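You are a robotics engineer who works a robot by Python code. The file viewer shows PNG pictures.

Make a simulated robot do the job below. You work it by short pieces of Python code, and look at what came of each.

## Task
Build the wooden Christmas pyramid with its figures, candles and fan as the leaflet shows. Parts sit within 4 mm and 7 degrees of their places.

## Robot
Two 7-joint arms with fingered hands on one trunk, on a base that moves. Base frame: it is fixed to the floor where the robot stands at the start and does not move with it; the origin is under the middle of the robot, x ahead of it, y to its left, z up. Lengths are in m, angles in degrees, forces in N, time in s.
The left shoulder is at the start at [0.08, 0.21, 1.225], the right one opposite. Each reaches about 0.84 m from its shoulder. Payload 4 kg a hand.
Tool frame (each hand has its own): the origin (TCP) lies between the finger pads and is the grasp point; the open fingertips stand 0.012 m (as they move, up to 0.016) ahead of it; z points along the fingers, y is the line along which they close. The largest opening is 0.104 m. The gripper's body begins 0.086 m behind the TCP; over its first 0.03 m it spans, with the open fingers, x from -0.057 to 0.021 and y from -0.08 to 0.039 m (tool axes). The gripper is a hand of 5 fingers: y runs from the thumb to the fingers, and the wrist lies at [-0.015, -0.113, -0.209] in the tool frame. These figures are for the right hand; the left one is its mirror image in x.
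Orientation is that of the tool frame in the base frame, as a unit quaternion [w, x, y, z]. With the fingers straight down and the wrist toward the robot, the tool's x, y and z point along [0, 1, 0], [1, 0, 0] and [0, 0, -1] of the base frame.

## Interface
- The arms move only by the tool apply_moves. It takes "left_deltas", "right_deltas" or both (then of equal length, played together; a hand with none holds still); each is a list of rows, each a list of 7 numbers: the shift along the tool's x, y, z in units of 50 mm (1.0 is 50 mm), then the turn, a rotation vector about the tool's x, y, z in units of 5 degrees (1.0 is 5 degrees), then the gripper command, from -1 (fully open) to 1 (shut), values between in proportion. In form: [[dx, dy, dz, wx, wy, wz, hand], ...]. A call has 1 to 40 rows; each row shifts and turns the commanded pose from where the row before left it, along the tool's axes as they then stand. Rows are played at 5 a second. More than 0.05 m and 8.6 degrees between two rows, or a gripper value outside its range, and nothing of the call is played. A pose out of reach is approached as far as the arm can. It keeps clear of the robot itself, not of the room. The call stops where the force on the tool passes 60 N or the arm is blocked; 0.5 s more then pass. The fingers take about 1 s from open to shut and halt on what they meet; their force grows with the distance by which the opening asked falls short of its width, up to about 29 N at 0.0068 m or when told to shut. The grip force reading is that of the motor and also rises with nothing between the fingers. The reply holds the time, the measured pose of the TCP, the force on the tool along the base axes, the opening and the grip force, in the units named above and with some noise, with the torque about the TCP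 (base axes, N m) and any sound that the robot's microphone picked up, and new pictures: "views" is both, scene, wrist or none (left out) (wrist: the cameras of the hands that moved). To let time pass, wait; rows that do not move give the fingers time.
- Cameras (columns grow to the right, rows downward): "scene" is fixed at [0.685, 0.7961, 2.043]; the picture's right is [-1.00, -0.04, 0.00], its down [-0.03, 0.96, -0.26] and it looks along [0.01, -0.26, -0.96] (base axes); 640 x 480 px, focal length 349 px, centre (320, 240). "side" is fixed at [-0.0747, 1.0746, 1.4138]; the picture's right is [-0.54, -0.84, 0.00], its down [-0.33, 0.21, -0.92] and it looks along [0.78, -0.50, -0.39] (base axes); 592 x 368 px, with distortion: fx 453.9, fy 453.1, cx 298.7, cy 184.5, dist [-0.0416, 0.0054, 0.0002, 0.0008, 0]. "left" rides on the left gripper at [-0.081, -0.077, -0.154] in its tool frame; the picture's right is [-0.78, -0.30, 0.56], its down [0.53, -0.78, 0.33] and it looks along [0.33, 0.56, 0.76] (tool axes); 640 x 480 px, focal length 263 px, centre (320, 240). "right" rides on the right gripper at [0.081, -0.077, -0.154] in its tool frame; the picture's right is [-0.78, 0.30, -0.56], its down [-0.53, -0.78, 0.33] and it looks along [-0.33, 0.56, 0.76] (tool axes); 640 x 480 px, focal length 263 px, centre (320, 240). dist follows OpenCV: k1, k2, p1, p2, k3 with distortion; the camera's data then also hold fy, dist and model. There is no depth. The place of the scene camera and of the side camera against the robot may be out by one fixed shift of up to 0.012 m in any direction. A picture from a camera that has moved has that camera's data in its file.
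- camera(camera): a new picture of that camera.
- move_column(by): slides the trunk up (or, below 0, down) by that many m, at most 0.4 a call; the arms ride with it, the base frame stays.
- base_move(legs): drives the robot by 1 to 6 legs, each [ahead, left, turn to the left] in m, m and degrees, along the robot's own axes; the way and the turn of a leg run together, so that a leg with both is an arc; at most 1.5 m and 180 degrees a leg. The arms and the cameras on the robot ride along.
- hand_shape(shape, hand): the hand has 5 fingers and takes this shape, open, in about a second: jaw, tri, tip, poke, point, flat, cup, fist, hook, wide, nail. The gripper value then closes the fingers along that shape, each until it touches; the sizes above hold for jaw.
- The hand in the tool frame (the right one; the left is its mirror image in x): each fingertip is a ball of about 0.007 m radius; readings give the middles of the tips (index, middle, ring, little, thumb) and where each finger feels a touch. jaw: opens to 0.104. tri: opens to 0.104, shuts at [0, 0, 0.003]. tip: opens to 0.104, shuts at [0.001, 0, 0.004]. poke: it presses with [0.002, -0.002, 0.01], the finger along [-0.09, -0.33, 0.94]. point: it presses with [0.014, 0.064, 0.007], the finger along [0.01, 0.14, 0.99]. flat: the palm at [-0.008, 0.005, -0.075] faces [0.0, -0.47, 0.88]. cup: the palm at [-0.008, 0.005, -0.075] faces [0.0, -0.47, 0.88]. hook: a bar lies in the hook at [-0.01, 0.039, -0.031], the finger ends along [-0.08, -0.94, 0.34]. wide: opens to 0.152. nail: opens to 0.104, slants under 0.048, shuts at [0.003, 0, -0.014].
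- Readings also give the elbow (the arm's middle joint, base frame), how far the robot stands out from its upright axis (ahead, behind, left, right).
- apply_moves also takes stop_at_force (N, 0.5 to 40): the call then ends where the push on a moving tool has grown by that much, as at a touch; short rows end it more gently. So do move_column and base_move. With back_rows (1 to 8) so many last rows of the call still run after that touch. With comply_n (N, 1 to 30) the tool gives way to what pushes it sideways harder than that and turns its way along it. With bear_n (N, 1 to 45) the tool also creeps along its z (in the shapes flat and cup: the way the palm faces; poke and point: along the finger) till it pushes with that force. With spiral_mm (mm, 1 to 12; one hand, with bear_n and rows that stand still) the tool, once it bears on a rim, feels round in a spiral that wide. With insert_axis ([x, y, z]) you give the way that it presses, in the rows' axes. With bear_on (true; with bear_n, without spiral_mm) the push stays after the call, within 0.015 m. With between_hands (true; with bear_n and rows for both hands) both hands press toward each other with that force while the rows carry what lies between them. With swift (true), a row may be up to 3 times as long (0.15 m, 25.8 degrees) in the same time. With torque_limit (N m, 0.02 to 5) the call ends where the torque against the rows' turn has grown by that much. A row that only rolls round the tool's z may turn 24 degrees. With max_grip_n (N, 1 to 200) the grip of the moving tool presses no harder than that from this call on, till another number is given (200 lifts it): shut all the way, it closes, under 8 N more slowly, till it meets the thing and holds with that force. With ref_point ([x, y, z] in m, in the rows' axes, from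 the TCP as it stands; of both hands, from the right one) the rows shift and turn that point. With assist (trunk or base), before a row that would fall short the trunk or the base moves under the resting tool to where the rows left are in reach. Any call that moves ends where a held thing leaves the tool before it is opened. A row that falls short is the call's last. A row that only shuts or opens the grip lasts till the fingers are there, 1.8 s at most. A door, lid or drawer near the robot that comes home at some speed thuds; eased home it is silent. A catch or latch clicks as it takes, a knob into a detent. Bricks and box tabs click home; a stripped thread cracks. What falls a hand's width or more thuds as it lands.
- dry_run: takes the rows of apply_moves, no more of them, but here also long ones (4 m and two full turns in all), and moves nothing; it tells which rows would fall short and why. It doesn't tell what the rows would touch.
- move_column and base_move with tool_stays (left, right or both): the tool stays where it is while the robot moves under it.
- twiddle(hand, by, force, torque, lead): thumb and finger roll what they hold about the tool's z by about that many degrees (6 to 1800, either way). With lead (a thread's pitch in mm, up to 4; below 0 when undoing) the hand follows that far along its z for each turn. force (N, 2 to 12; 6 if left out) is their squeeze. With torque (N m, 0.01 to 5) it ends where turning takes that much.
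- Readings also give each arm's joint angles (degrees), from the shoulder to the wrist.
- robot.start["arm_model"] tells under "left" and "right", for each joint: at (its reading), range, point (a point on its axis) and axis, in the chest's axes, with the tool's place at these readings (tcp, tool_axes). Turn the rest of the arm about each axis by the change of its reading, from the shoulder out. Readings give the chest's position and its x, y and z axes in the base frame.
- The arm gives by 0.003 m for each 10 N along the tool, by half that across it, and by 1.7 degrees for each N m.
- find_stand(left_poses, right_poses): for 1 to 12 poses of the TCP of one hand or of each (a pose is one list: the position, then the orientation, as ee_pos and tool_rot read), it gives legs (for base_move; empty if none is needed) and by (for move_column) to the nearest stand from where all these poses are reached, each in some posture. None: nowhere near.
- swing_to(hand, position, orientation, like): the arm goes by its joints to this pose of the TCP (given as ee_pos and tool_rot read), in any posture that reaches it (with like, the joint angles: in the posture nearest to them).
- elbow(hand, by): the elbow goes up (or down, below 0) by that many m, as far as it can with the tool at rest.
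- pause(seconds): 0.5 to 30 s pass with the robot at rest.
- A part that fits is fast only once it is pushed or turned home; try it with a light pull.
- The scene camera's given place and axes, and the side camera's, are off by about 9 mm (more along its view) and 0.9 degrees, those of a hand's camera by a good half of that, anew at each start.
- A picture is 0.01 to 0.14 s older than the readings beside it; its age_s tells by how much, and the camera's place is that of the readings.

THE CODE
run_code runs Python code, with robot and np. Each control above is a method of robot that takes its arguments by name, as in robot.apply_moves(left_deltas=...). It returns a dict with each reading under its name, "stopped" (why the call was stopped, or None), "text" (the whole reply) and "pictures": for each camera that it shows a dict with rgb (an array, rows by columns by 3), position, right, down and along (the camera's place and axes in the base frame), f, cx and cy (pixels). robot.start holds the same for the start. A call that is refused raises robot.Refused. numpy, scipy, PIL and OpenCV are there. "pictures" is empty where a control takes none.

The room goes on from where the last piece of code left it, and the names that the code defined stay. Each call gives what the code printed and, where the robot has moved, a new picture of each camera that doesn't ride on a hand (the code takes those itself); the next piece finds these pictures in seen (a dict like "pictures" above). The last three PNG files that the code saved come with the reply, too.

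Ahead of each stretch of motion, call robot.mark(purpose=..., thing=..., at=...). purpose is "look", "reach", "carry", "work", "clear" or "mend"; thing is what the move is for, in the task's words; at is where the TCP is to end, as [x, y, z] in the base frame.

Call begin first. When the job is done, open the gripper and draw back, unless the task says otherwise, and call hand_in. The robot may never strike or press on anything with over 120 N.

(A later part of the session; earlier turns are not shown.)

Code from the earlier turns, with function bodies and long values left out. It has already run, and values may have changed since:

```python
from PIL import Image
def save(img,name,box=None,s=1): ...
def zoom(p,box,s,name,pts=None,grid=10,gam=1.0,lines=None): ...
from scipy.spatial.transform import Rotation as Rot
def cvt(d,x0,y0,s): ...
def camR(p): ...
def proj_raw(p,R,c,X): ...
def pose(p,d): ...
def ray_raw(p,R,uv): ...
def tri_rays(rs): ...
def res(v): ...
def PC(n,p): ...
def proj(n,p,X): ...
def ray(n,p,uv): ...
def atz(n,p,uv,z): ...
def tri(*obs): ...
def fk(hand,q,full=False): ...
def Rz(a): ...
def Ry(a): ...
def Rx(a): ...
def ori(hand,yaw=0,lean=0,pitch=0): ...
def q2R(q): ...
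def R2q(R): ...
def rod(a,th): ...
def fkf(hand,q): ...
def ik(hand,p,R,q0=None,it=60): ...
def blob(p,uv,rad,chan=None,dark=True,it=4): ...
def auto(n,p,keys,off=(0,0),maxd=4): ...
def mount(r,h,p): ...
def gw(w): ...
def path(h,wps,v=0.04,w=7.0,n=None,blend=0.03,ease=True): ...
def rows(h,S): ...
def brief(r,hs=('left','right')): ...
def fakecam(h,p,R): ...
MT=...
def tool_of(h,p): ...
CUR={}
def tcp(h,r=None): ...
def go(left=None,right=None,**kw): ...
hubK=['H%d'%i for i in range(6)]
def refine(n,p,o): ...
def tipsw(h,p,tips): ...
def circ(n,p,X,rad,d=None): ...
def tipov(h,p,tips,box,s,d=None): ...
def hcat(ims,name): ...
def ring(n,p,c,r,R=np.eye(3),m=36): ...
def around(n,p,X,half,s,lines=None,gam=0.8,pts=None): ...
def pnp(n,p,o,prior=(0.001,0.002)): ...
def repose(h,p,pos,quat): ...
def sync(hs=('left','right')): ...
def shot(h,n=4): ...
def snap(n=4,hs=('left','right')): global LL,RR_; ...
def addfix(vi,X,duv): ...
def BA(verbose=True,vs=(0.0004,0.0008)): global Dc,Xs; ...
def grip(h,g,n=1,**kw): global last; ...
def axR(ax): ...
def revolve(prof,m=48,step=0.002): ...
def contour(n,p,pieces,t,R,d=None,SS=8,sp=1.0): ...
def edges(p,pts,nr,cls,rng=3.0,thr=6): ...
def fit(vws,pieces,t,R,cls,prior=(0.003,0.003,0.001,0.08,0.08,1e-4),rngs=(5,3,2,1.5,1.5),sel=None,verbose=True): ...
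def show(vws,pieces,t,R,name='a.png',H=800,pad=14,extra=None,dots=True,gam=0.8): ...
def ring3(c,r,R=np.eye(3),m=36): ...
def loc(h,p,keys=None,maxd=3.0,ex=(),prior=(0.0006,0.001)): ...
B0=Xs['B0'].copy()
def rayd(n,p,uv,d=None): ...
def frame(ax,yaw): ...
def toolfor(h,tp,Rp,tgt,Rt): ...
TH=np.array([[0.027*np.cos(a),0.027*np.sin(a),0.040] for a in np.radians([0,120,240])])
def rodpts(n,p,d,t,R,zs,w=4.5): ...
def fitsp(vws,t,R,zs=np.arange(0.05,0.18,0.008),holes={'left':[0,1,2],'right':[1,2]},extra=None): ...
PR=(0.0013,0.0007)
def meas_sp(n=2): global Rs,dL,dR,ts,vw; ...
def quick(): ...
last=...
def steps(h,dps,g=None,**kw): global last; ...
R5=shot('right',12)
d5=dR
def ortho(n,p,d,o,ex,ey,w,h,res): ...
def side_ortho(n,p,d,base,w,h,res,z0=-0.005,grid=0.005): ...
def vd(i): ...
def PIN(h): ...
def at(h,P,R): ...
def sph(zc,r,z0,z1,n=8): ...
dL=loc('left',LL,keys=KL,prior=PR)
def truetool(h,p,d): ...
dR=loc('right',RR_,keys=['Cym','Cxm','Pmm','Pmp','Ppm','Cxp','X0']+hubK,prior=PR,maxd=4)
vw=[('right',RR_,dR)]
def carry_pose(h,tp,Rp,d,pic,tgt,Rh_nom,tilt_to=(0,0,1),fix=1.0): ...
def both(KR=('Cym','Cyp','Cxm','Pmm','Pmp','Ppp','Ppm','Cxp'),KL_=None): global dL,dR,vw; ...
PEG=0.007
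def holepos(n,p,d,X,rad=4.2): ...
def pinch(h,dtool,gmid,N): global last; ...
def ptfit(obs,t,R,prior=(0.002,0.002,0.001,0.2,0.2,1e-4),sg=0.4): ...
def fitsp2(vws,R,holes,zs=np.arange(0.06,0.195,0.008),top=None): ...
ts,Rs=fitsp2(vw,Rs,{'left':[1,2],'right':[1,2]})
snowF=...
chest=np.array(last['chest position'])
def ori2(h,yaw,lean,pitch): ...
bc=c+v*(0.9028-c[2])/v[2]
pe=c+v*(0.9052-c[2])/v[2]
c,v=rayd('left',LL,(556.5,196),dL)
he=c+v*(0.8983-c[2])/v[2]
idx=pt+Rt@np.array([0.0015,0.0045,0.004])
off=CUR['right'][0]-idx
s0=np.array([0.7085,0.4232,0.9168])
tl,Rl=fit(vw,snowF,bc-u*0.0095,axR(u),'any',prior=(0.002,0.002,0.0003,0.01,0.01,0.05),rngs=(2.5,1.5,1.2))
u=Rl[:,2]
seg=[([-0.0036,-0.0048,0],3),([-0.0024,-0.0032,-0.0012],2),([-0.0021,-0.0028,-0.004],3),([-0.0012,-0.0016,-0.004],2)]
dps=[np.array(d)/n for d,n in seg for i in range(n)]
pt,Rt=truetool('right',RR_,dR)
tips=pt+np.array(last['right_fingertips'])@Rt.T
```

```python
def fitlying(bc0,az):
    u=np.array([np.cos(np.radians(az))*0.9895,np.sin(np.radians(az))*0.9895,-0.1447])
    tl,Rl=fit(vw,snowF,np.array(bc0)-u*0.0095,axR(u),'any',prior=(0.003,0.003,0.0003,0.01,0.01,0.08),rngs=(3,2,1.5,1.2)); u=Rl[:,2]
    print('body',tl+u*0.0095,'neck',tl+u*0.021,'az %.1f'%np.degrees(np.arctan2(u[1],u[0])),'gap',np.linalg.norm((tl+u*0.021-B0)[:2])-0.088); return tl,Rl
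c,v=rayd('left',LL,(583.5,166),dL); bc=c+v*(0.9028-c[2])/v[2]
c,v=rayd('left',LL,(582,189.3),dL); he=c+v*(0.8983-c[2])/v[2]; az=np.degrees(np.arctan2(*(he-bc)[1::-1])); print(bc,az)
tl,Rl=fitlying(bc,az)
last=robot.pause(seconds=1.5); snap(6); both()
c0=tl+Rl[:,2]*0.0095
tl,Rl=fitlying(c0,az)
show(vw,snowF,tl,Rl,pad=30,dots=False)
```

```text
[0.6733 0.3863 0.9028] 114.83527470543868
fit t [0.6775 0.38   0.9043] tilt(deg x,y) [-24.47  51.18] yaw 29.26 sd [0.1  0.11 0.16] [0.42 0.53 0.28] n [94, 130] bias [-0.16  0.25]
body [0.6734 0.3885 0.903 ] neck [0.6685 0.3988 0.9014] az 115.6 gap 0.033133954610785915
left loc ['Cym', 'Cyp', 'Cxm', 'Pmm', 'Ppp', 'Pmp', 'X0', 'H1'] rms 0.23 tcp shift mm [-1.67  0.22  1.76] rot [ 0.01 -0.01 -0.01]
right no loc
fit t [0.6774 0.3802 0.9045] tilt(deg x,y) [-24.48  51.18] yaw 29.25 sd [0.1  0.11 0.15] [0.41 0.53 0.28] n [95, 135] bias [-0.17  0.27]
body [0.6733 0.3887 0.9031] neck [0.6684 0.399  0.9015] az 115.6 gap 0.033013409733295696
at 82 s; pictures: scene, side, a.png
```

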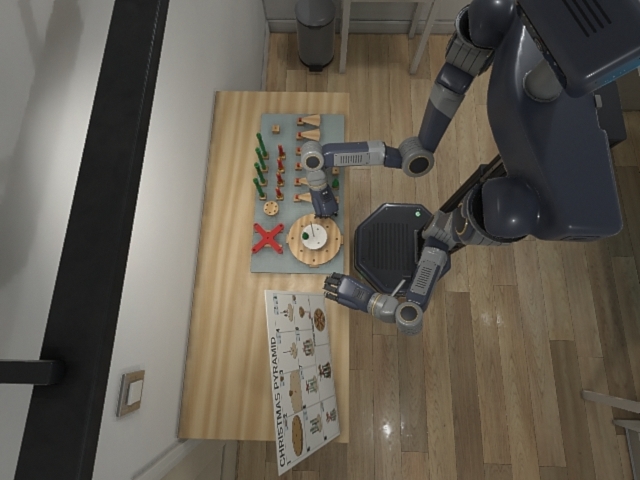

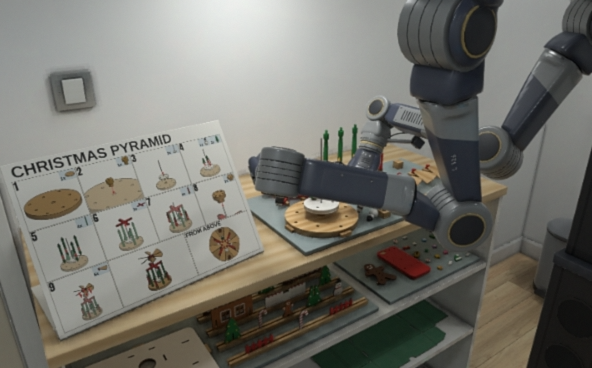

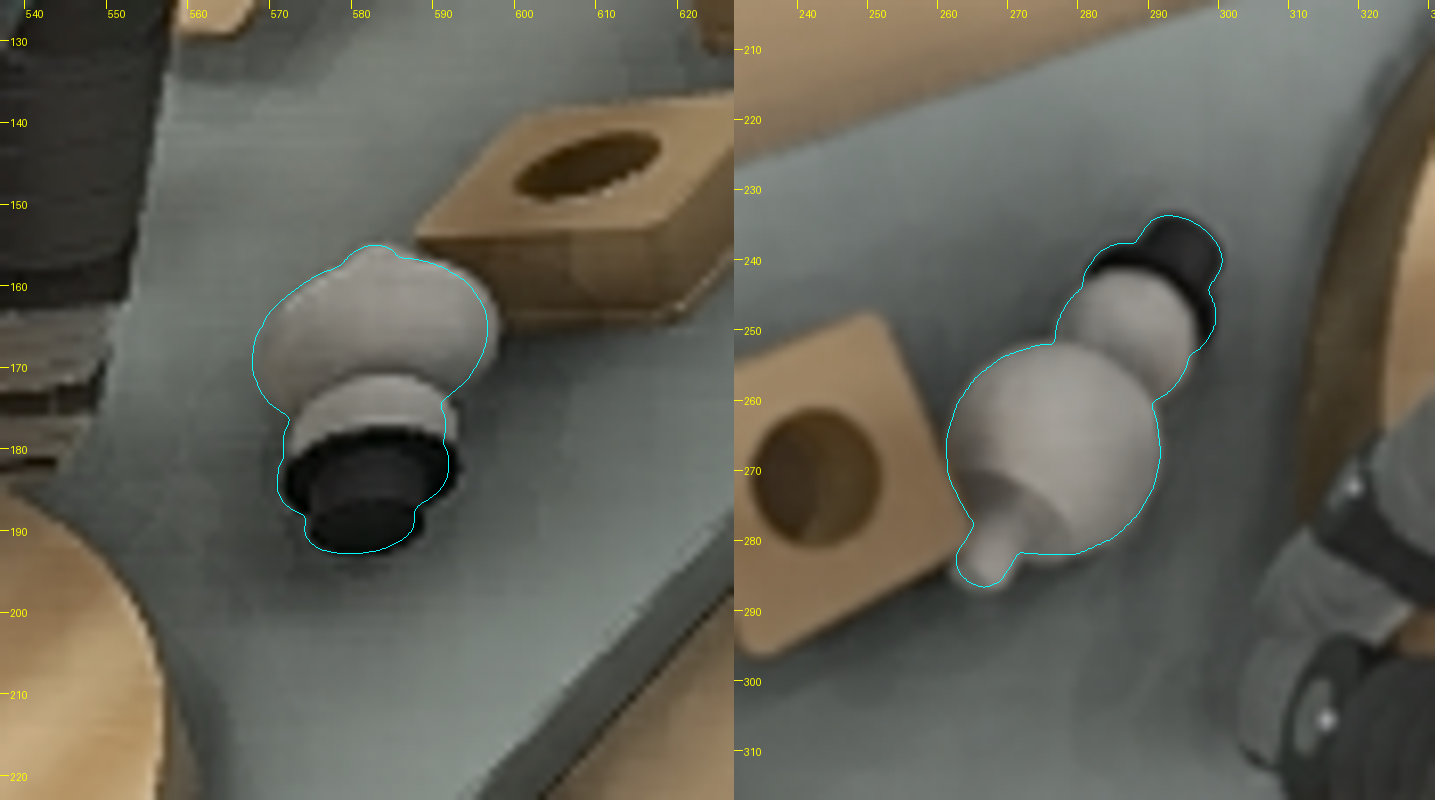

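```python
KL=['Cyp','Cxm','Pmm','Ppp','Pmp','X0','H1','H2','H3','H0','H5','Cym']
dL=loc('left',LL,keys=KL[:-1],prior=PR); vw=[('left',LL,dL)]
u=Rl[:,2]
tl,Rl=fit(vw,snowF,np.array([0.6725,0.3875,0.9027])-u*0.0095,Rl,'any',prior=(0.003,0.003,0.0002,0.005,0.005,0.01),rngs=(2,1.5,1.2)); u=Rl[:,2]
az=np.degrees(np.arctan2(u[1],u[0])); NK=tl+u*0.020; print(NK,az)
# rotate about the snowman's axis by 4 deg (index side up)
RC=ori('right',az-90,-44); sg=np.sign(np.cross(u,RC[:,1])[2]); RC=rod(u,np.radians(4*sg))@RC
print('axis in tool',RC.T@u,'y',RC[:,1])
PC_=np.array([0.001,-0.0003,0.0033]); pC=NK+[0,0,0.0004]-RC@PC_-RC[:,1]*0.0006
p,R=CUR['right']
W=[(p+[0,0,0.045],None,None),([0.685,0.40,0.965],ori('right',75,-25),gw(0.024)),(pC+[0,0,0.04],RC,None),(pC+[0,0,0.017],RC,None)]
S=go(right=W,dry=True,w=8)
q=np.array(last['right_joint angles'])
for pp_,R_,g_ in S['right'][::3]+[S['right'][-1]]:
    q,e,mg,pts=ik('right',pp_-chest,R_,q,it=25); print(pp_.round(3),'cam',(pp_+R_@MT['right'][0]).round(3),'wrist',(pts[5]+chest).round(2),'elbow',(pts[3]+chest).round(2))
```

```text
left loc ['Cyp', 'Cxm', 'Pmm', 'Ppp', 'Pmp', 'X0', 'H1'] rms 0.20 tcp shift mm [-1.53  0.15  1.59] rot [ 0.01 -0.01  0.  ]
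fit t [0.6767 0.3799 0.904 ] tilt(deg x,y) [-24.31  51.26] yaw 29.08 sd [0.22 0.28 0.2 ] [0.27 0.28 0.28] n [98] bias [0.2]
[0.6682 0.3978 0.9012] 115.37472688769098
axis in tool [ 0.8095 -0.     -0.5872] y [0.8971 0.4363 0.0691]
16 rows; every row is in reach
right fingertips at the last pose, as now bent (base frame): [[0.671, 0.399, 0.917], [0.646, 0.427, 0.97], [0.647, 0.421, 0.986], [0.648, 0.414, 0.997], [0.662, 0.394, 0.919]]
[0.703 0.408 0.93 ] cam [0.653 0.294 1.074] wrist [0.74 0.32 1.15] elbow [0.45 0.28 1.1 ]
[0.697 0.405 0.96 ] cam [0.601 0.307 1.093] wrist [0.68 0.3  1.17] elbow [0.4  0.25 1.08]
[0.688 0.401 0.964] cam [0.547 0.343 1.077] wrist [0.61 0.3  1.17] elbow [0.36 0.17 1.06]
[0.68  0.4   0.959] cam [0.513 0.404 1.052] wrist [0.55 0.35 1.15] elbow [0.35 0.13 1.06]
[0.672 0.399 0.95 ] cam [0.51  0.473 1.017] wrist [0.51 0.42 1.12] elbow [0.37 0.16 1.06]
[0.667 0.399 0.922] cam [0.522 0.513 0.971] wrist [0.5  0.47 1.07] elbow [0.38 0.19 1.06]
[0.667 0.399 0.922] cam [0.522 0.513 0.971] wrist [0.5  0.47 1.07] elbow [0.39 0.19 1.06]
at 82 s; pictures: scene, side
```

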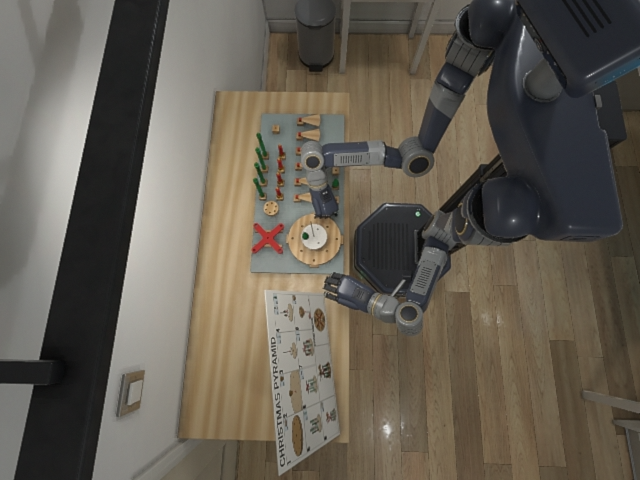

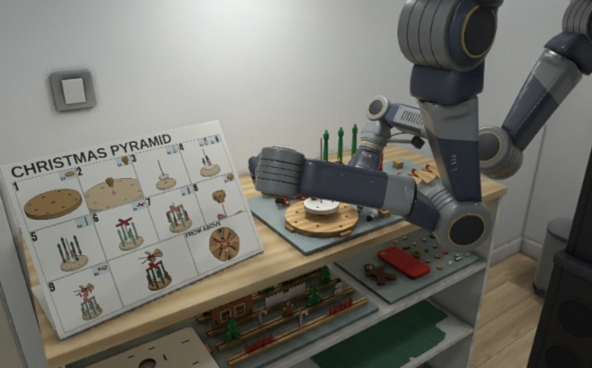

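```python
robot.mark(purpose='mend',thing='snowman',at=list(pC))
W[1]=(W[1][0],W[1][1],gw(0.023))
r=go(right=W,w=8,blend=0.012,max_grip_n=6)
snap(6); both(['Cym','Pmm','Ppm','Cxm','Cxp','X0']+hubK,KL[:-1])
pt,Rt=truetool('right',RR_,dR); tips=pt+np.array(last['right_fingertips'])@Rt.T; print(tips[[0,4]],np.array(last['right_fingertips'])[[0,4]])
save(RR_['rgb'],'b.png',None,2)
show(vw,snowF,tl,Rl,pad=40,dots=False)
```

```text
right t 85.8 p [0.6667 0.4003 0.9223] F [-0.8, -0.7, 0.3] T [-0.04, 0.04, 0.01] w 0.0228 gf 0.0 q [-90  14  28  77 -64 -79  30]
  > right joints allow a turn about the tool's z of: [80.0, -160.0]
left loc ['Cyp', 'Cxm', 'Pmm', 'Ppp', 'Pmp', 'X0', 'H1'] rms 0.23 tcp shift mm [-1.67  0.33  1.58] rot [ 0.01 -0.01  0.02]
right loc ['Cym', 'Pmm'] rms 0.13 tcp shift mm [-0.91 -1.07 -1.01] rot [-0.   -0.    0.01]
[[0.6826 0.4041 0.9199]
 [0.6495 0.3894 0.9177]] [[-0.0003  0.0171  0.0039]
 [ 0.0003 -0.0192  0.0028]]
at 86 s; pictures: scene, side, b.png, a.png
```

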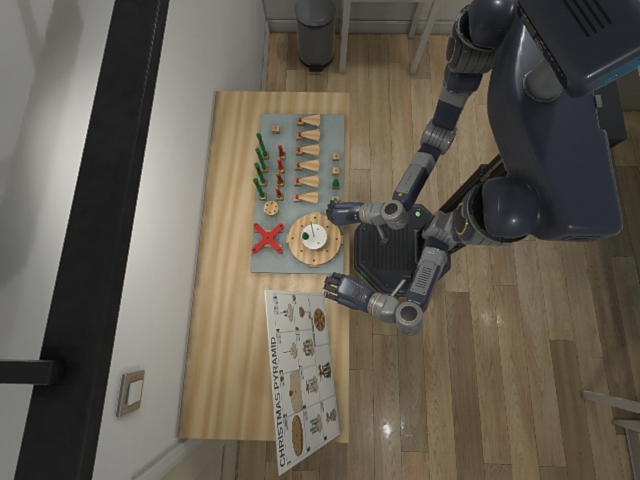

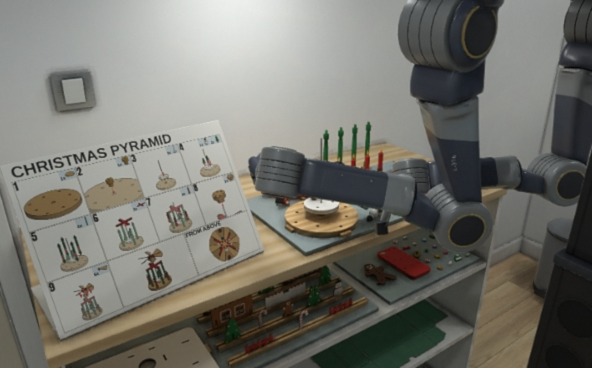

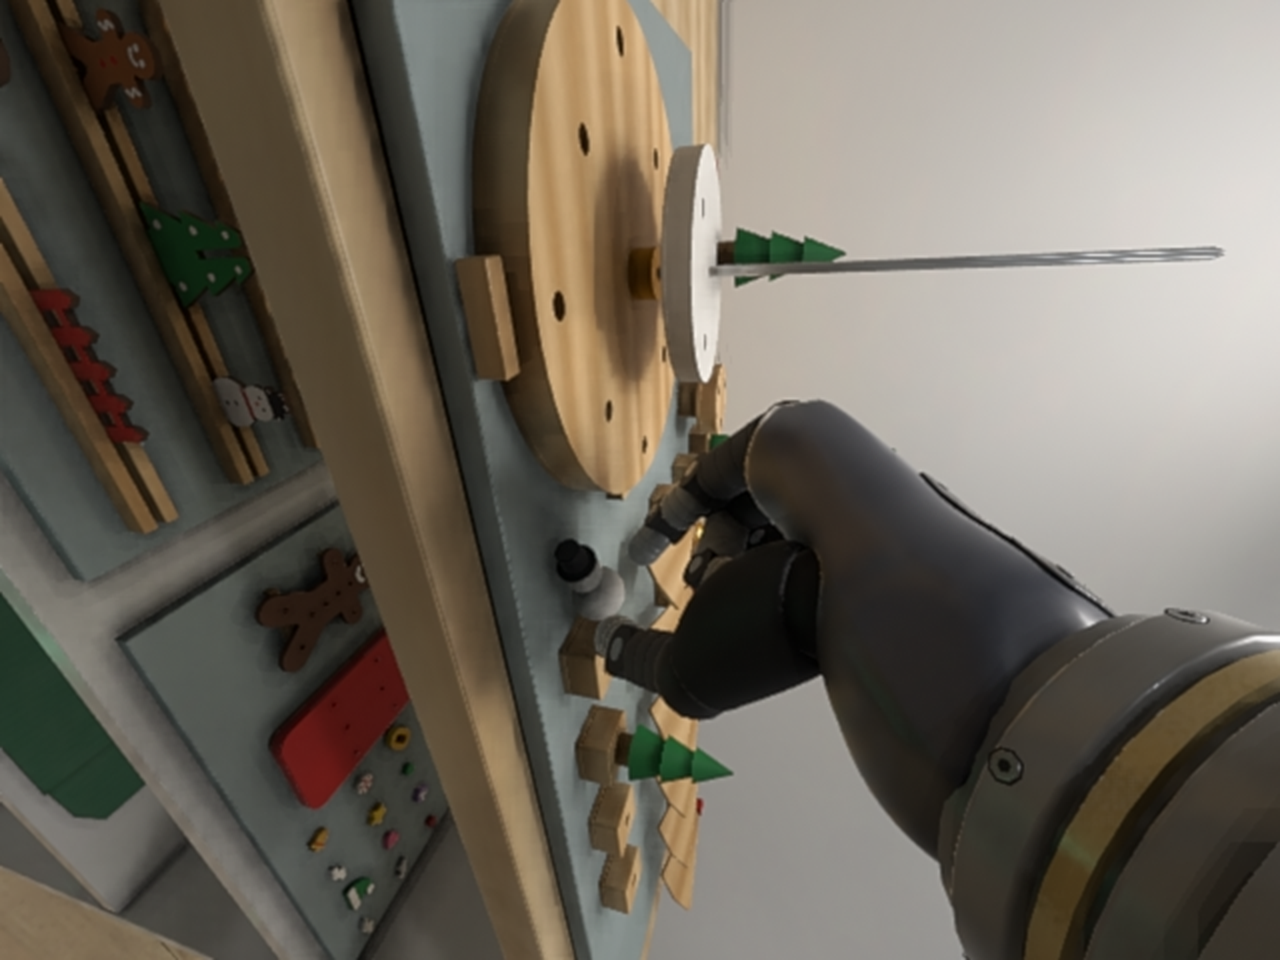

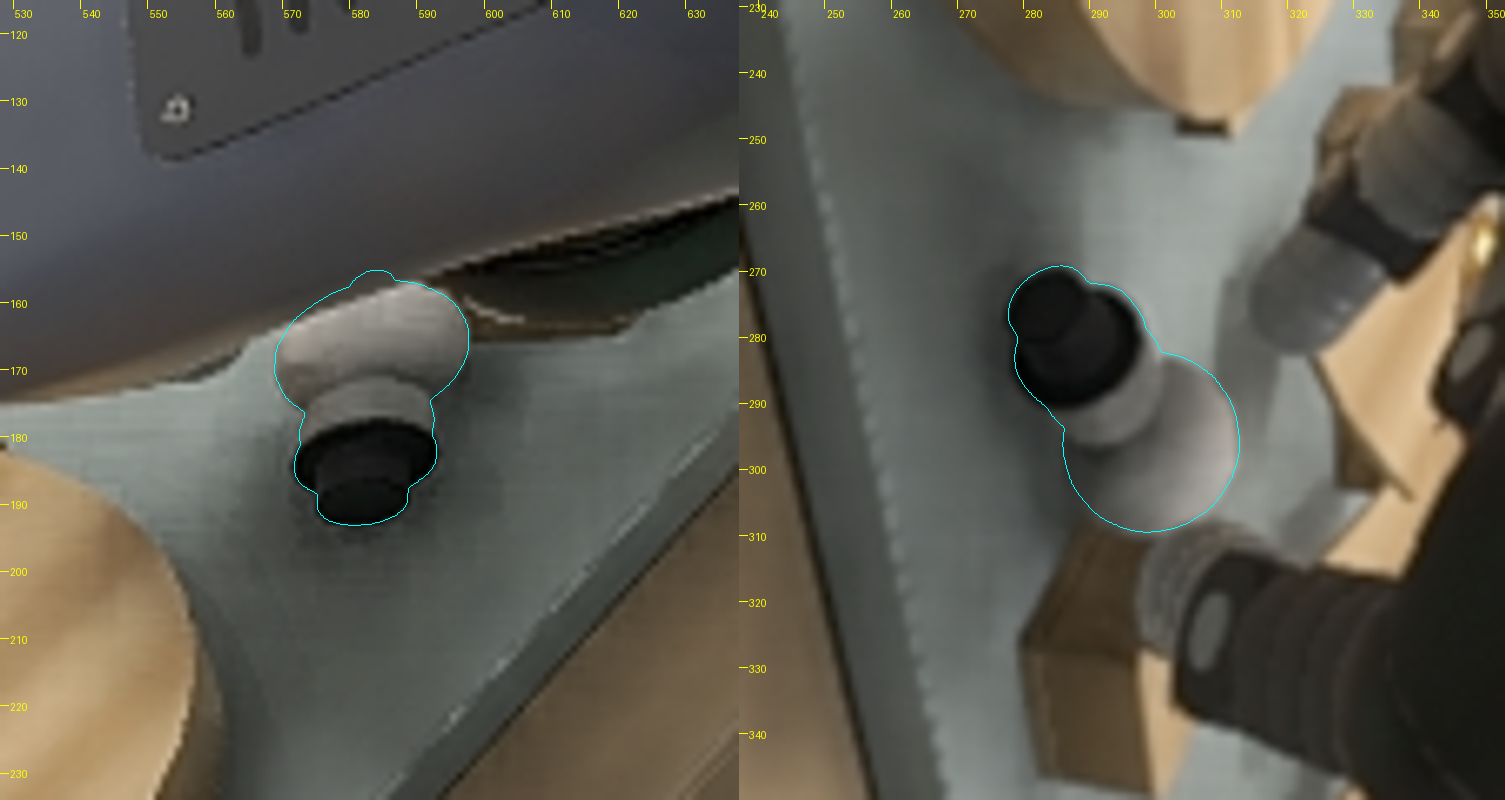

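```python
r=steps('right',[[0.0018,0.0008,-0.003],[0,0,-0.004],[0,0,-0.004],[0,0,-0.003],[0,0,-0.002],[0,0,-0.0013]],stop_at_force=3)
snap(6); both(['Cym','Pmm','Ppm','Cxm','Cxp','Pmp'],KL[:-1])
pt,Rt=truetool('right',RR_,dR); ft=np.array(last['right_fingertips'])[[0,4]]; print(pt+ft@Rt.T,ft)
tl2,Rl2=fit([vw[1]],snowF,tl,Rl,'any',prior=(0.001,0.001,0.001,0.01,0.01,0.03),rngs=(2.5,2,1.5,1.2)); u2=Rl2[:,2]
nk=Rt.T@(tl2+u2*0.020-pt); ut=Rt.T@u2; mid=ft.mean(0); dd=nk-mid; nperp=np.cross([0,1,0],ut); print('neck in tool',nk,'axis',ut,'offset along, y, perp (mm)',dd@ut*1000,dd[1]*1000,dd@nperp*1000,'perp world',Rt@nperp)
show([vw[1]],snowF,tl2,Rl2,pad=30,dots=False,extra=[ring3(pt+Rt@f,0.007,axR(RR_['along'])) for f in ft])
```

```text
right t 87.3 p [0.6675 0.4009 0.9049] F [0.2, 0.8, 0.5] T [0.01, 0.0, -0.05] w 0.0228 gf 0.1 q [-89  14  28  73 -65 -77  32]
  > right_touch: [-, -, -, -, [0.0027, -0.0217, 0.0113]]
  > right joints allow a turn about the tool's z of: [70.0, -160.0]
left loc ['Cyp', 'Cxm', 'Pmm', 'Ppp', 'Pmp', 'X0', 'H1'] rms 0.21 tcp shift mm [-1.56  0.18  1.7 ] rot [ 0.01 -0.01  0.01]
right loc ['Cym', 'Pmm', 'Cxm', 'Pmp'] rms 0.17 tcp shift mm [ 0.43 -0.88 -1.07] rot [-0.02 -0.01 -0.01]
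[[0.6847 0.405  0.9024]
 [0.6516 0.3901 0.9003]] [[-0.0003  0.0171  0.0039]
 [ 0.0003 -0.0192  0.0028]]
fit t [0.6764 0.3798 0.9043] tilt(deg x,y) [-24.    51.29] yaw 29.11 sd [0.72 0.63 0.28] [0.42 0.54 0.49] n [91] bias [-0.01]
neck in tool [ 0.0002 -0.0011  0.0032] axis [ 0.8165  0.0055 -0.5774] offset along, y, perp (mm) 0.26279059975008145 -0.05024742203936787 -0.05669218614267558 perp world [-0.1292  0.1071  0.9858]
at 87 s; pictures: scene, side, a.png
```

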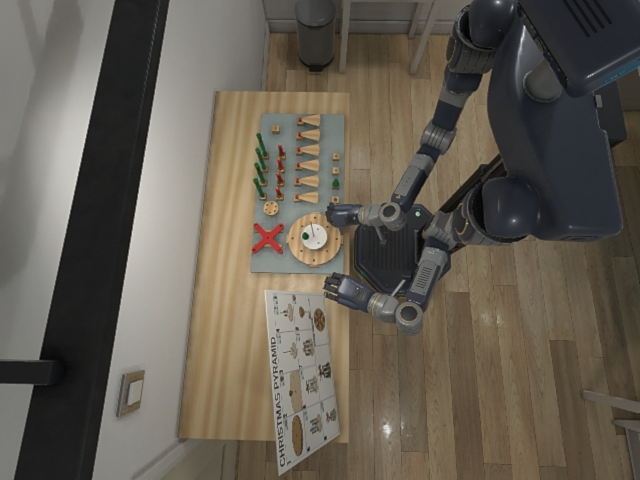

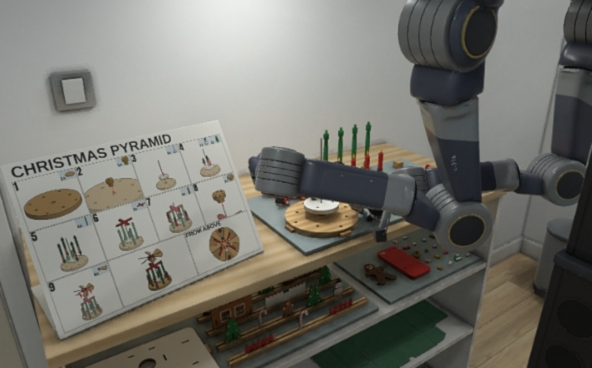

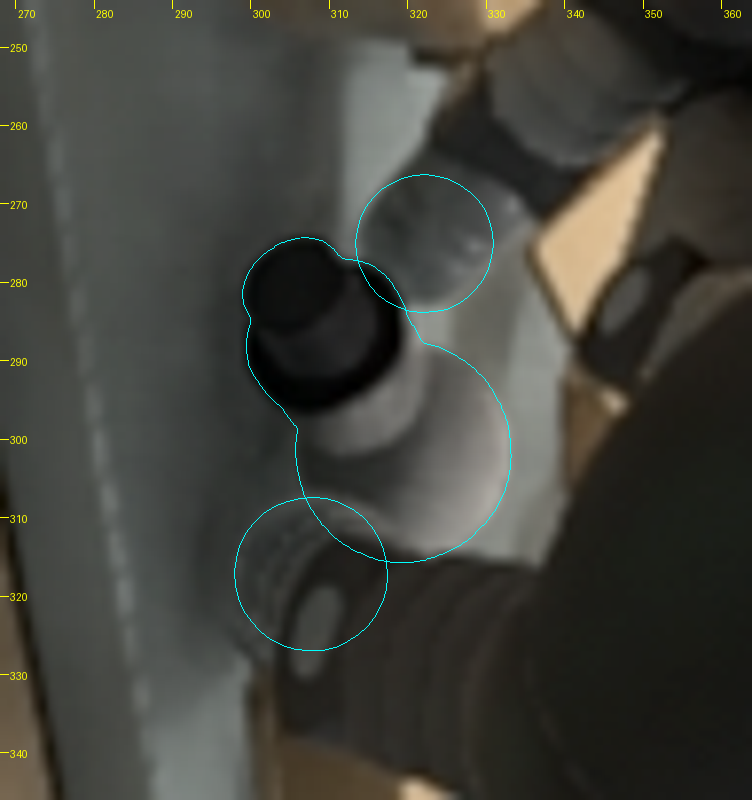

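```python
r=grip('right',1.0,n=1,max_grip_n=6)
snap(6); both(['Cym','Pmm','Ppm','Cxm','Cxp','Pmp'],KL[:-1])
def chk(t0,R0_,pr=(0.0015,0.0015,0.0015,0.05,0.05,0.05)):
    pt,Rt=truetool('right',RR_,dR); ft=np.array(last['right_fingertips'])[[0,4]]
    t,R=fit([vw[1]],snowF,t0,R0_,'any',prior=pr,rngs=(2.5,2,1.5,1.2)); u2=R[:,2]
    nk=Rt.T@(t+u2*0.020-pt); ut=Rt.T@u2; dd=nk-ft.mean(0); print('neck in tool',nk,'axis',ut,'offset along, y, perp (mm)',np.array([dd@ut,dd[1],dd@np.cross([0,1,0],ut)])*1000)
    show([vw[1]],snowF,t,R,pad=30,dots=False,extra=[ring3(pt+Rt@f,0.007,axR(RR_['along'])) for f in ft]); return t,R
tl2,Rl2=chk(tl2,Rl2)
```

```text
right t 88.4 p [0.6675 0.4007 0.9048] F [0.0, -0.5, -0.4] T [-0.02, 0.0, -0.04] w 0.0122 gf 6.0 q [-89  14  28  73 -64 -77  32]
  > left_mean force: [0.39, 0.15, 0.16]
  > right_mean force: [-0.04, -0.01, 0.2]
  > right_touch: [[0.0009, 0.0064, 0.0034], -, -, -, [0.0003, -0.008, 0.0024]]
  > right joints allow a turn about the tool's z of: [70.0, -160.0]
  tips [[0.0005, 0.0109, 0.0029], [-0.0005, -0.0124, 0.0032]]
left loc ['Cyp', 'Cxm', 'Pmm', 'Ppp', 'Pmp', 'X0', 'H1'] rms 0.21 tcp shift mm [-1.61  0.18  1.66] rot [ 0.01 -0.01  0.  ]
right loc ['Cym', 'Pmm', 'Cxm', 'Pmp'] rms 0.25 tcp shift mm [ 0.23 -0.83 -1.03] rot [-0.02 -0.01 -0.01]
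fit t [0.676  0.3794 0.9043] tilt(deg x,y) [-25.07  51.02] yaw 29.50 sd [1.08 0.96 0.39] [1.21 2.28 0.71] n [82] bias [0.01]
neck in tool [-0.0003 -0.0018  0.0029] axis [ 0.7993 -0.0114 -0.6008] offset along, y, perp (mm) [-0.0928 -1.016   0.2968]
at 88 s; pictures: scene, side, a.png
```

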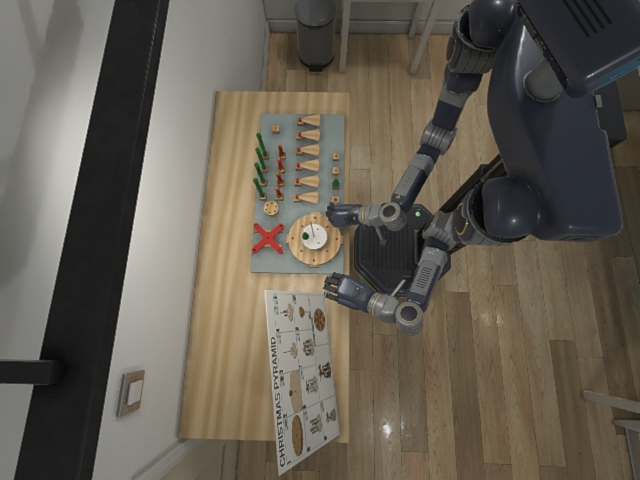

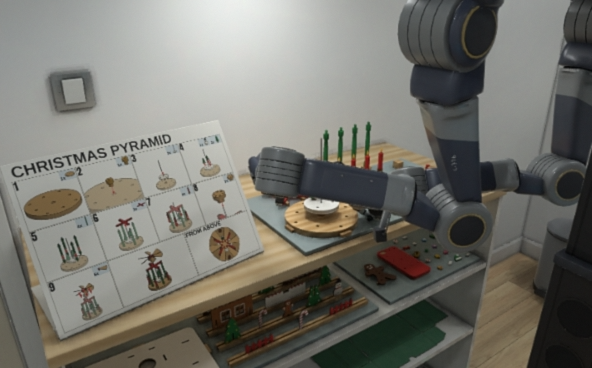

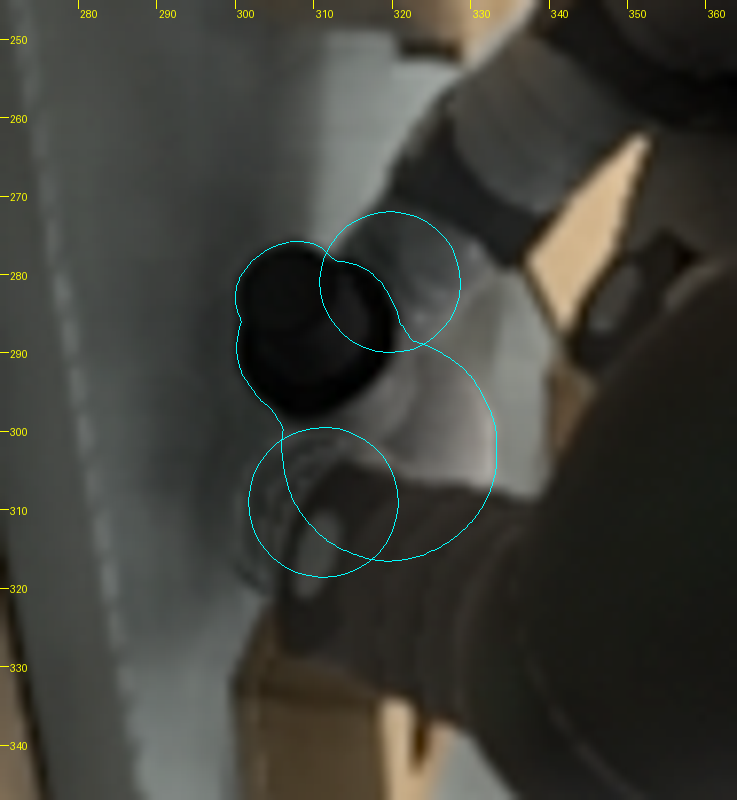

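```python
robot.mark(purpose='mend',thing='snowman',at=[0.6675,0.4007,0.917])
r=steps('right',[[0,0,0.003],[0,0,0.004],[0,0,0.005]])
snap(4); both(KR=('Cym','Cyp','Cxm','Pmm','Pmp','Ppp','Ppm','Cxp'))
tl3,Rl3=chk(tl2+[0,0,0.012],Rl2)
save(RR_['rgb'],'b.png') if False else Image.fromarray(RR_['rgb']).save('b.png')
```

```text
right t 89.5 p [0.6674 0.4011 0.9167] F [0.0, -0.1, 0.9] T [0.01, 0.0, -0.03] w 0.0105 gf 6.5 q [-89  14  28  76 -64 -78  30]
  > right_touch: [[0.0, 0.0074, 0.004], -, -, -, [0.0004, -0.0067, 0.0021]]
  > right joints allow a turn about the tool's z of: [80.0, -160.0]
left loc ['Cyp', 'Cxm', 'Pmm', 'Ppp', 'Pmp', 'X0', 'H1', 'Cym'] rms 0.24 tcp shift mm [-1.62  0.22  1.79] rot [ 0.01 -0.01 -0.01]
right loc ['Cym', 'Cxm', 'Pmm', 'Ppp'] rms 0.12 tcp shift mm [-0.33 -1.34 -0.48] rot [-0.01  0.01 -0.03]
fit t [0.6758 0.3792 0.9165] tilt(deg x,y) [-24.97  51.11] yaw 29.26 sd [1.09 0.96 0.4 ] [1.25 2.21 0.68] n [81] bias [-0.04]
neck in tool [-0.0004 -0.0013  0.0031] axis [ 0.7956 -0.0095 -0.6057] offset along, y, perp (mm) [-0.3286 -0.7455  0.9062]
at 90 s; pictures: scene, side, a.png, b.png
```

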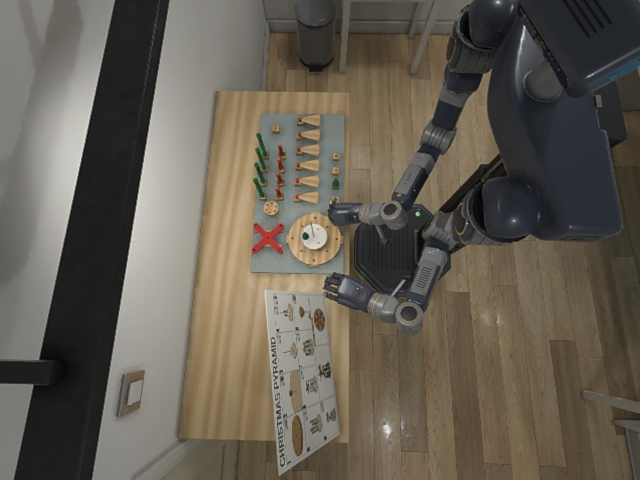

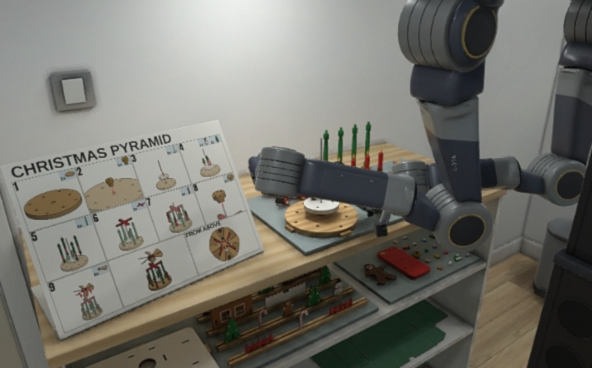

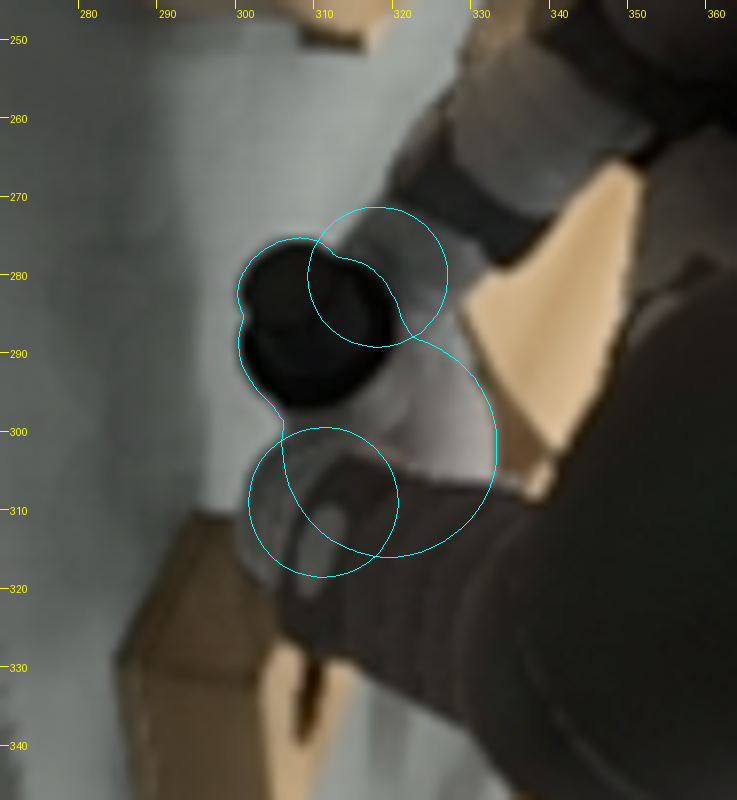

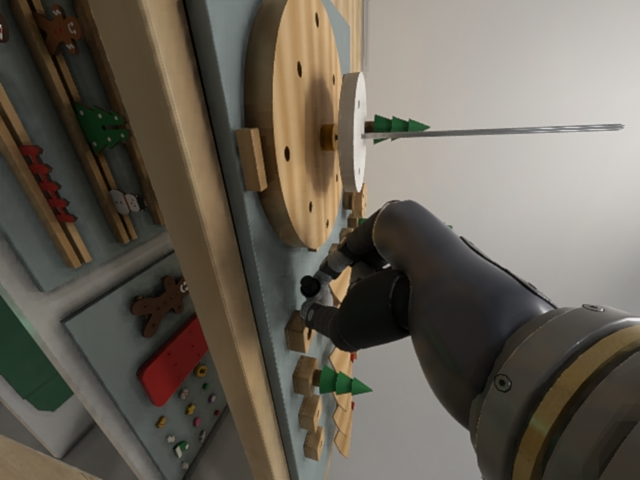

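```python
ts,Rs=fitsp2(vw,Rs,{'left':[1,2]})
hole=ts+Rs@TH[2]; print(hole, ts+Rs@TH[1])
pH,RH=carry_pose('right',tl3,Rl3,dR,RR_,hole+[0,0,PEG+0.006],ori('right',0,53),tilt_to=Rs[:,2])
print(pH,RH, Rot.from_matrix(ori('right',0,53).T@RH).as_rotvec(degrees=True))
W=[((0.672,0.402,0.945),ori('right',21,-25),1.0),((0.688,0.418,0.975),ori('right',9,22),1.0),(pH+[-0.004,-0.012,0.008],RH,1.0),(pH,RH,1.0)]
S=go(right=W,dry=True,v=0.02,w=5.0)
print(len(S['right']))
```

```text
spindle tip [0.7309 0.5031 0.8973] top [0.7369 0.5033 1.0973] tilt [1.74 0.07] yaw 6.0 n [(2, 12), (0, 13)] res 1.6 0.46
[0.7211 0.4784 0.9377] [0.7162 0.5249 0.9378]
[0.7234 0.4775 0.9733] [[ 0.0316  0.9992 -0.0242]
 [ 0.6067  0.      0.7949]
 [ 0.7943 -0.0398 -0.6062]] [ 1.3788 -0.3504  1.8168]
22 rows; every row is in reach
right fingertips at the last pose, as now bent (base frame): [[0.735, 0.48, 0.971], [0.722, 0.425, 1.002], [0.719, 0.409, 0.993], [0.719, 0.399, 0.987], [0.711, 0.479, 0.972]]
22
at 90 s; pictures: scene, side
```

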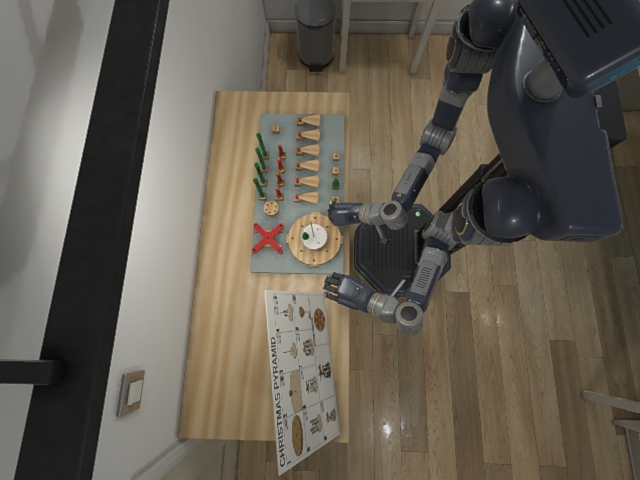

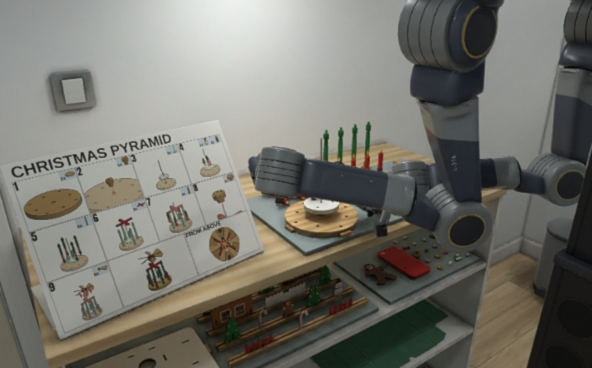

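```python
robot.mark(purpose='carry',thing='snowman',at=list(map(float,pH)))
pt0,Rt0=truetool('right',RR_,dR); a_t=Rt0.T@Rl3; o_t=Rt0.T@(tl3-pt0)
r=go(right=W,v=0.02,w=5.0)
snap(4); both()
pt,Rt=truetool('right',RR_,dR)
tn,Rn=pt+Rt@o_t,Rt@a_t
tn,Rn=fit(vw,snowF,tn,Rn,'any',prior=(0.0015,0.0015,0.0015,0.1,0.1,0.01),rngs=(3,2.5,2,1.5,1.2))
show(vw,snowF,tn,Rn,pad=30,dots=True,extra=[ring3(hole,0.003,Rs)])
hcat([Image.fromarray(LL['rgb']),Image.fromarray(RR_['rgb'])],'b.png')
```

```text
right t 94.5 p [0.7238 0.4773 0.9734] F [-1.3, -0.1, -0.1] T [0.01, -0.01, 0.03] w 0.0102 gf 6.2 q [-73   4  44  90  24 -38  36]
  > right_touch: [[-0.0003, 0.0073, 0.0032], -, -, -, [-0.0001, -0.0082, 0.0017]]
  > right joints allow a turn about the tool's z of: [190.0, -10.0]
left loc ['Cyp', 'Cxm', 'Pmm', 'Ppp', 'Pmp', 'X0', 'H1', 'Cym'] rms 0.25 tcp shift mm [-1.66  0.37  1.68] rot [ 0.01 -0.   -0.  ]
right loc ['Cyp', 'Cxm', 'Pmm', 'Pmp'] rms 0.26 tcp shift mm [ 0.46 -1.59  0.31] rot [ 0.    0.01 -0.04]
fit t [0.7224 0.4782 0.9503] tilt(deg x,y) [ 2.68 -3.27] yaw -21.45 sd [0.17 0.15 0.15] [0.34 0.34 0.57] n [102, 78] bias [0.2  0.13]
at 94 s; pictures: scene, side, a.png, b.png
```

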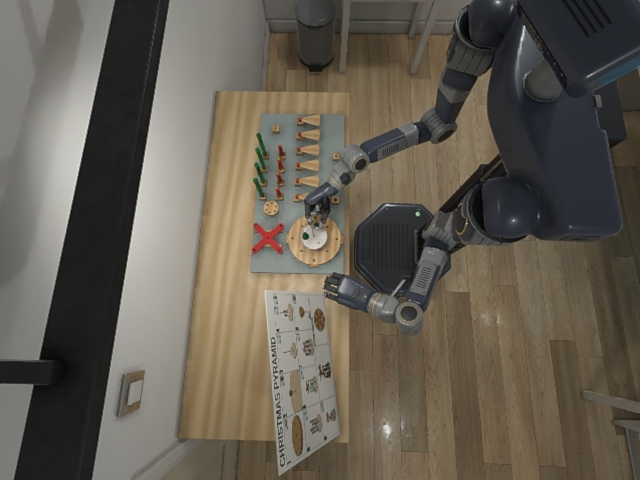

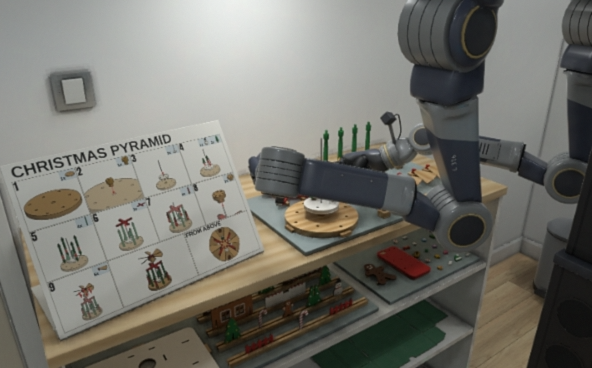

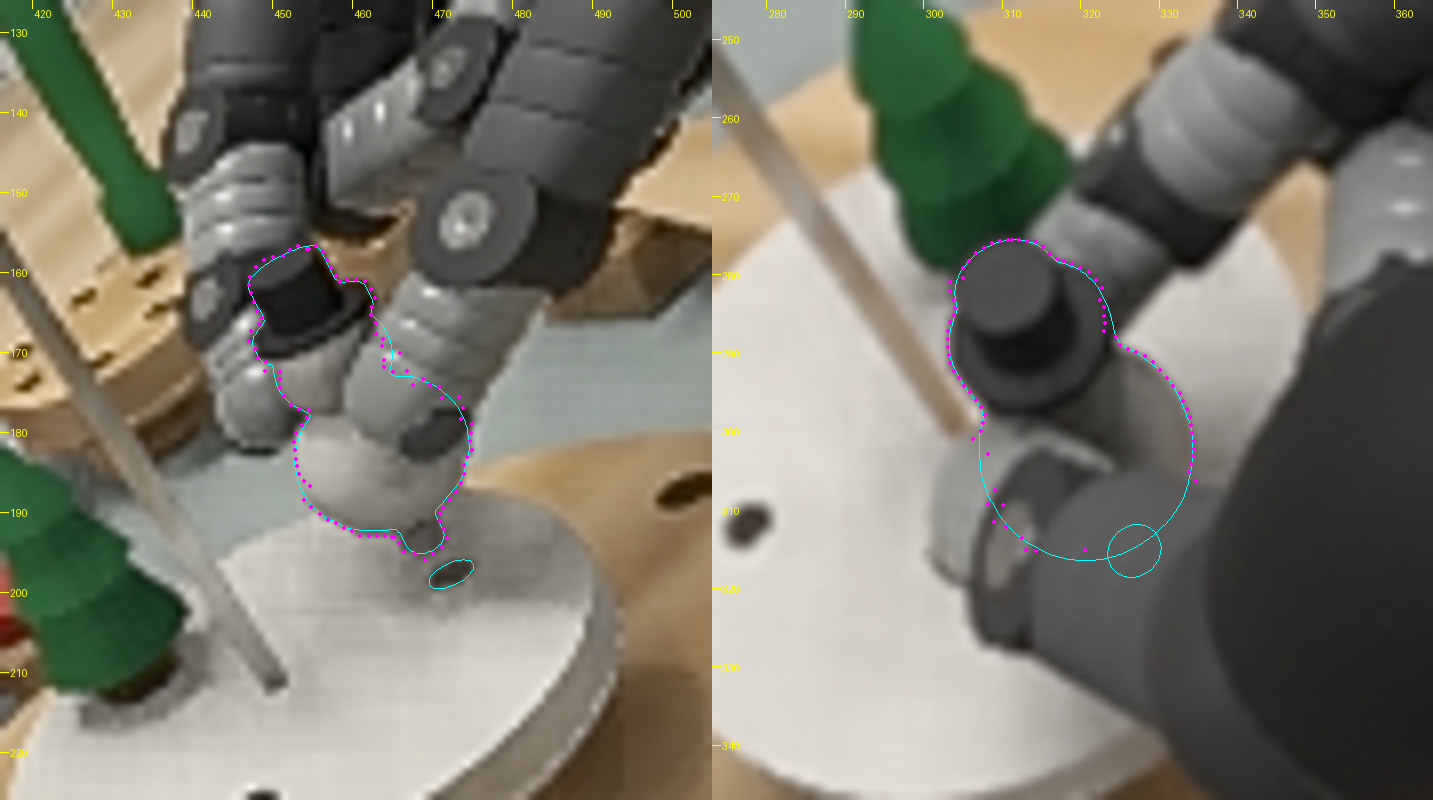

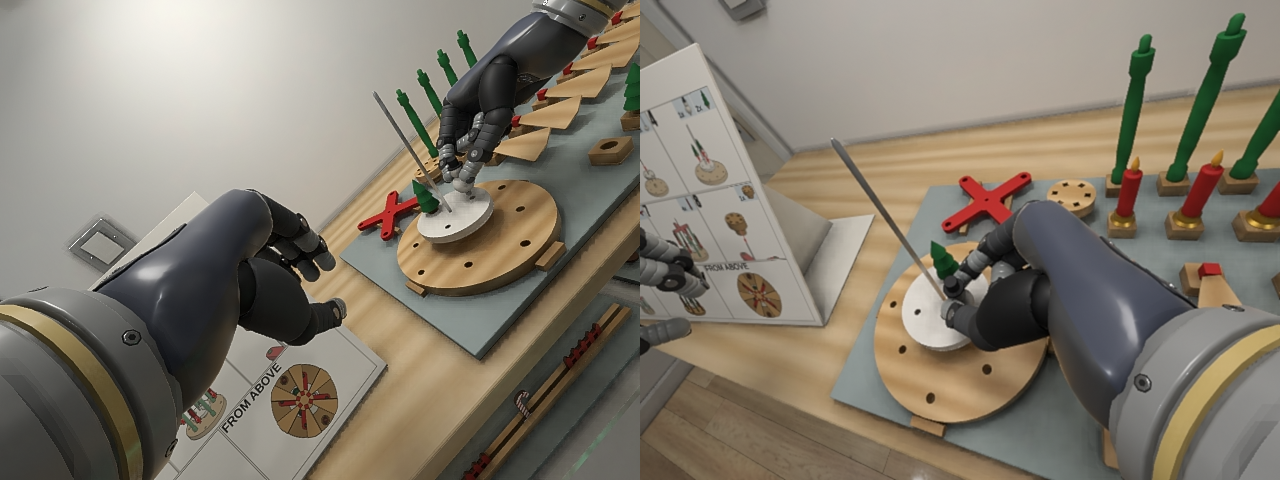

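```python
ts,Rs=fitsp2(vw,Rs,{'left':[1,2],'right':[1]})
hole=ts+Rs@TH[2]; hp=holepos('left',LL,dL,hole); print(hole,hp)
def align(Rp,ax):
    v=np.cross(Rp[:,2],ax); s=np.linalg.norm(v); return rod(v/s,np.arcsin(s))@Rp if s>1e-9 else Rp
tg=(hole+hp)/2+Rs[:,2]*(PEG+0.0015)
Rg=align(Rn,Rs[:,2])
p1,R1=toolfor('right',tn,Rn,tg,Rg); print(p1-CUR['right'][0])
assert np.linalg.norm(p1-CUR['right'][0])<0.008
r=go(right=[(p1,R1,1.0)],v=0.004,w=2.0,ease=False)
snap(4); both()
tn,Rn=fit(vw,snowF,tg,Rg,'any',prior=(0.0015,0.0015,0.0015,0.1,0.1,0.01),rngs=(2.5,2,1.5,1.2))
print('peg tip - hole',(tn-PEG*Rn[:,2]-(hole+hp)/2)*1000)
show(vw,snowF,tn,Rn,pad=30,dots=True,extra=[ring3(hole,0.003,Rs)])
```

```text
spindle tip [0.7306 0.5033 0.8976] top [0.7368 0.5033 1.0976] tilt [1.76 0.01] yaw 6.3 n [(2, 13), (1, 14)] res 1.7 0.53
[0.721  0.4786 0.938 ] [0.7223 0.4775 0.938 ]
[-0.0008  0.0012 -0.0038]
right t 95.4 p [0.7239 0.4767 0.9692] F [0.2, -0.6, -0.2] T [0.0, -0.02, 0.0] w 0.0102 gf 6.2 q [-74   4  43  90  18 -38  38]
  > right_touch: [[0.0004, 0.0054, 0.0033], -, -, -, [-0.0002, -0.0085, 0.002]]
  > right joints allow a turn about the tool's z of: [190.0, -10.0]
left loc ['Cyp', 'Cxm', 'Pmm', 'Ppp', 'Pmp', 'X0', 'H1', 'Cym'] rms 0.27 tcp shift mm [-1.83  0.36  1.9 ] rot [0.01 0.   0.01]
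right loc ['Cyp', 'Cxm', 'Pmm', 'Pmp', 'Ppp', 'Cxp'] rms 0.15 tcp shift mm [-0.   -0.91  0.54] rot [ 0.03  0.03 -0.11]
fit t [0.7229 0.4772 0.9465] tilt(deg x,y) [ 0.98 -0.36] yaw -21.47 sd [0.19 0.18 0.16] [0.4  0.4  0.57] n [100, 74] bias [ 0.18 -0.03]
peg tip - hole [ 1.1128 -0.7494  1.564 ]
at 95 s; pictures: scene, side, a.png
```

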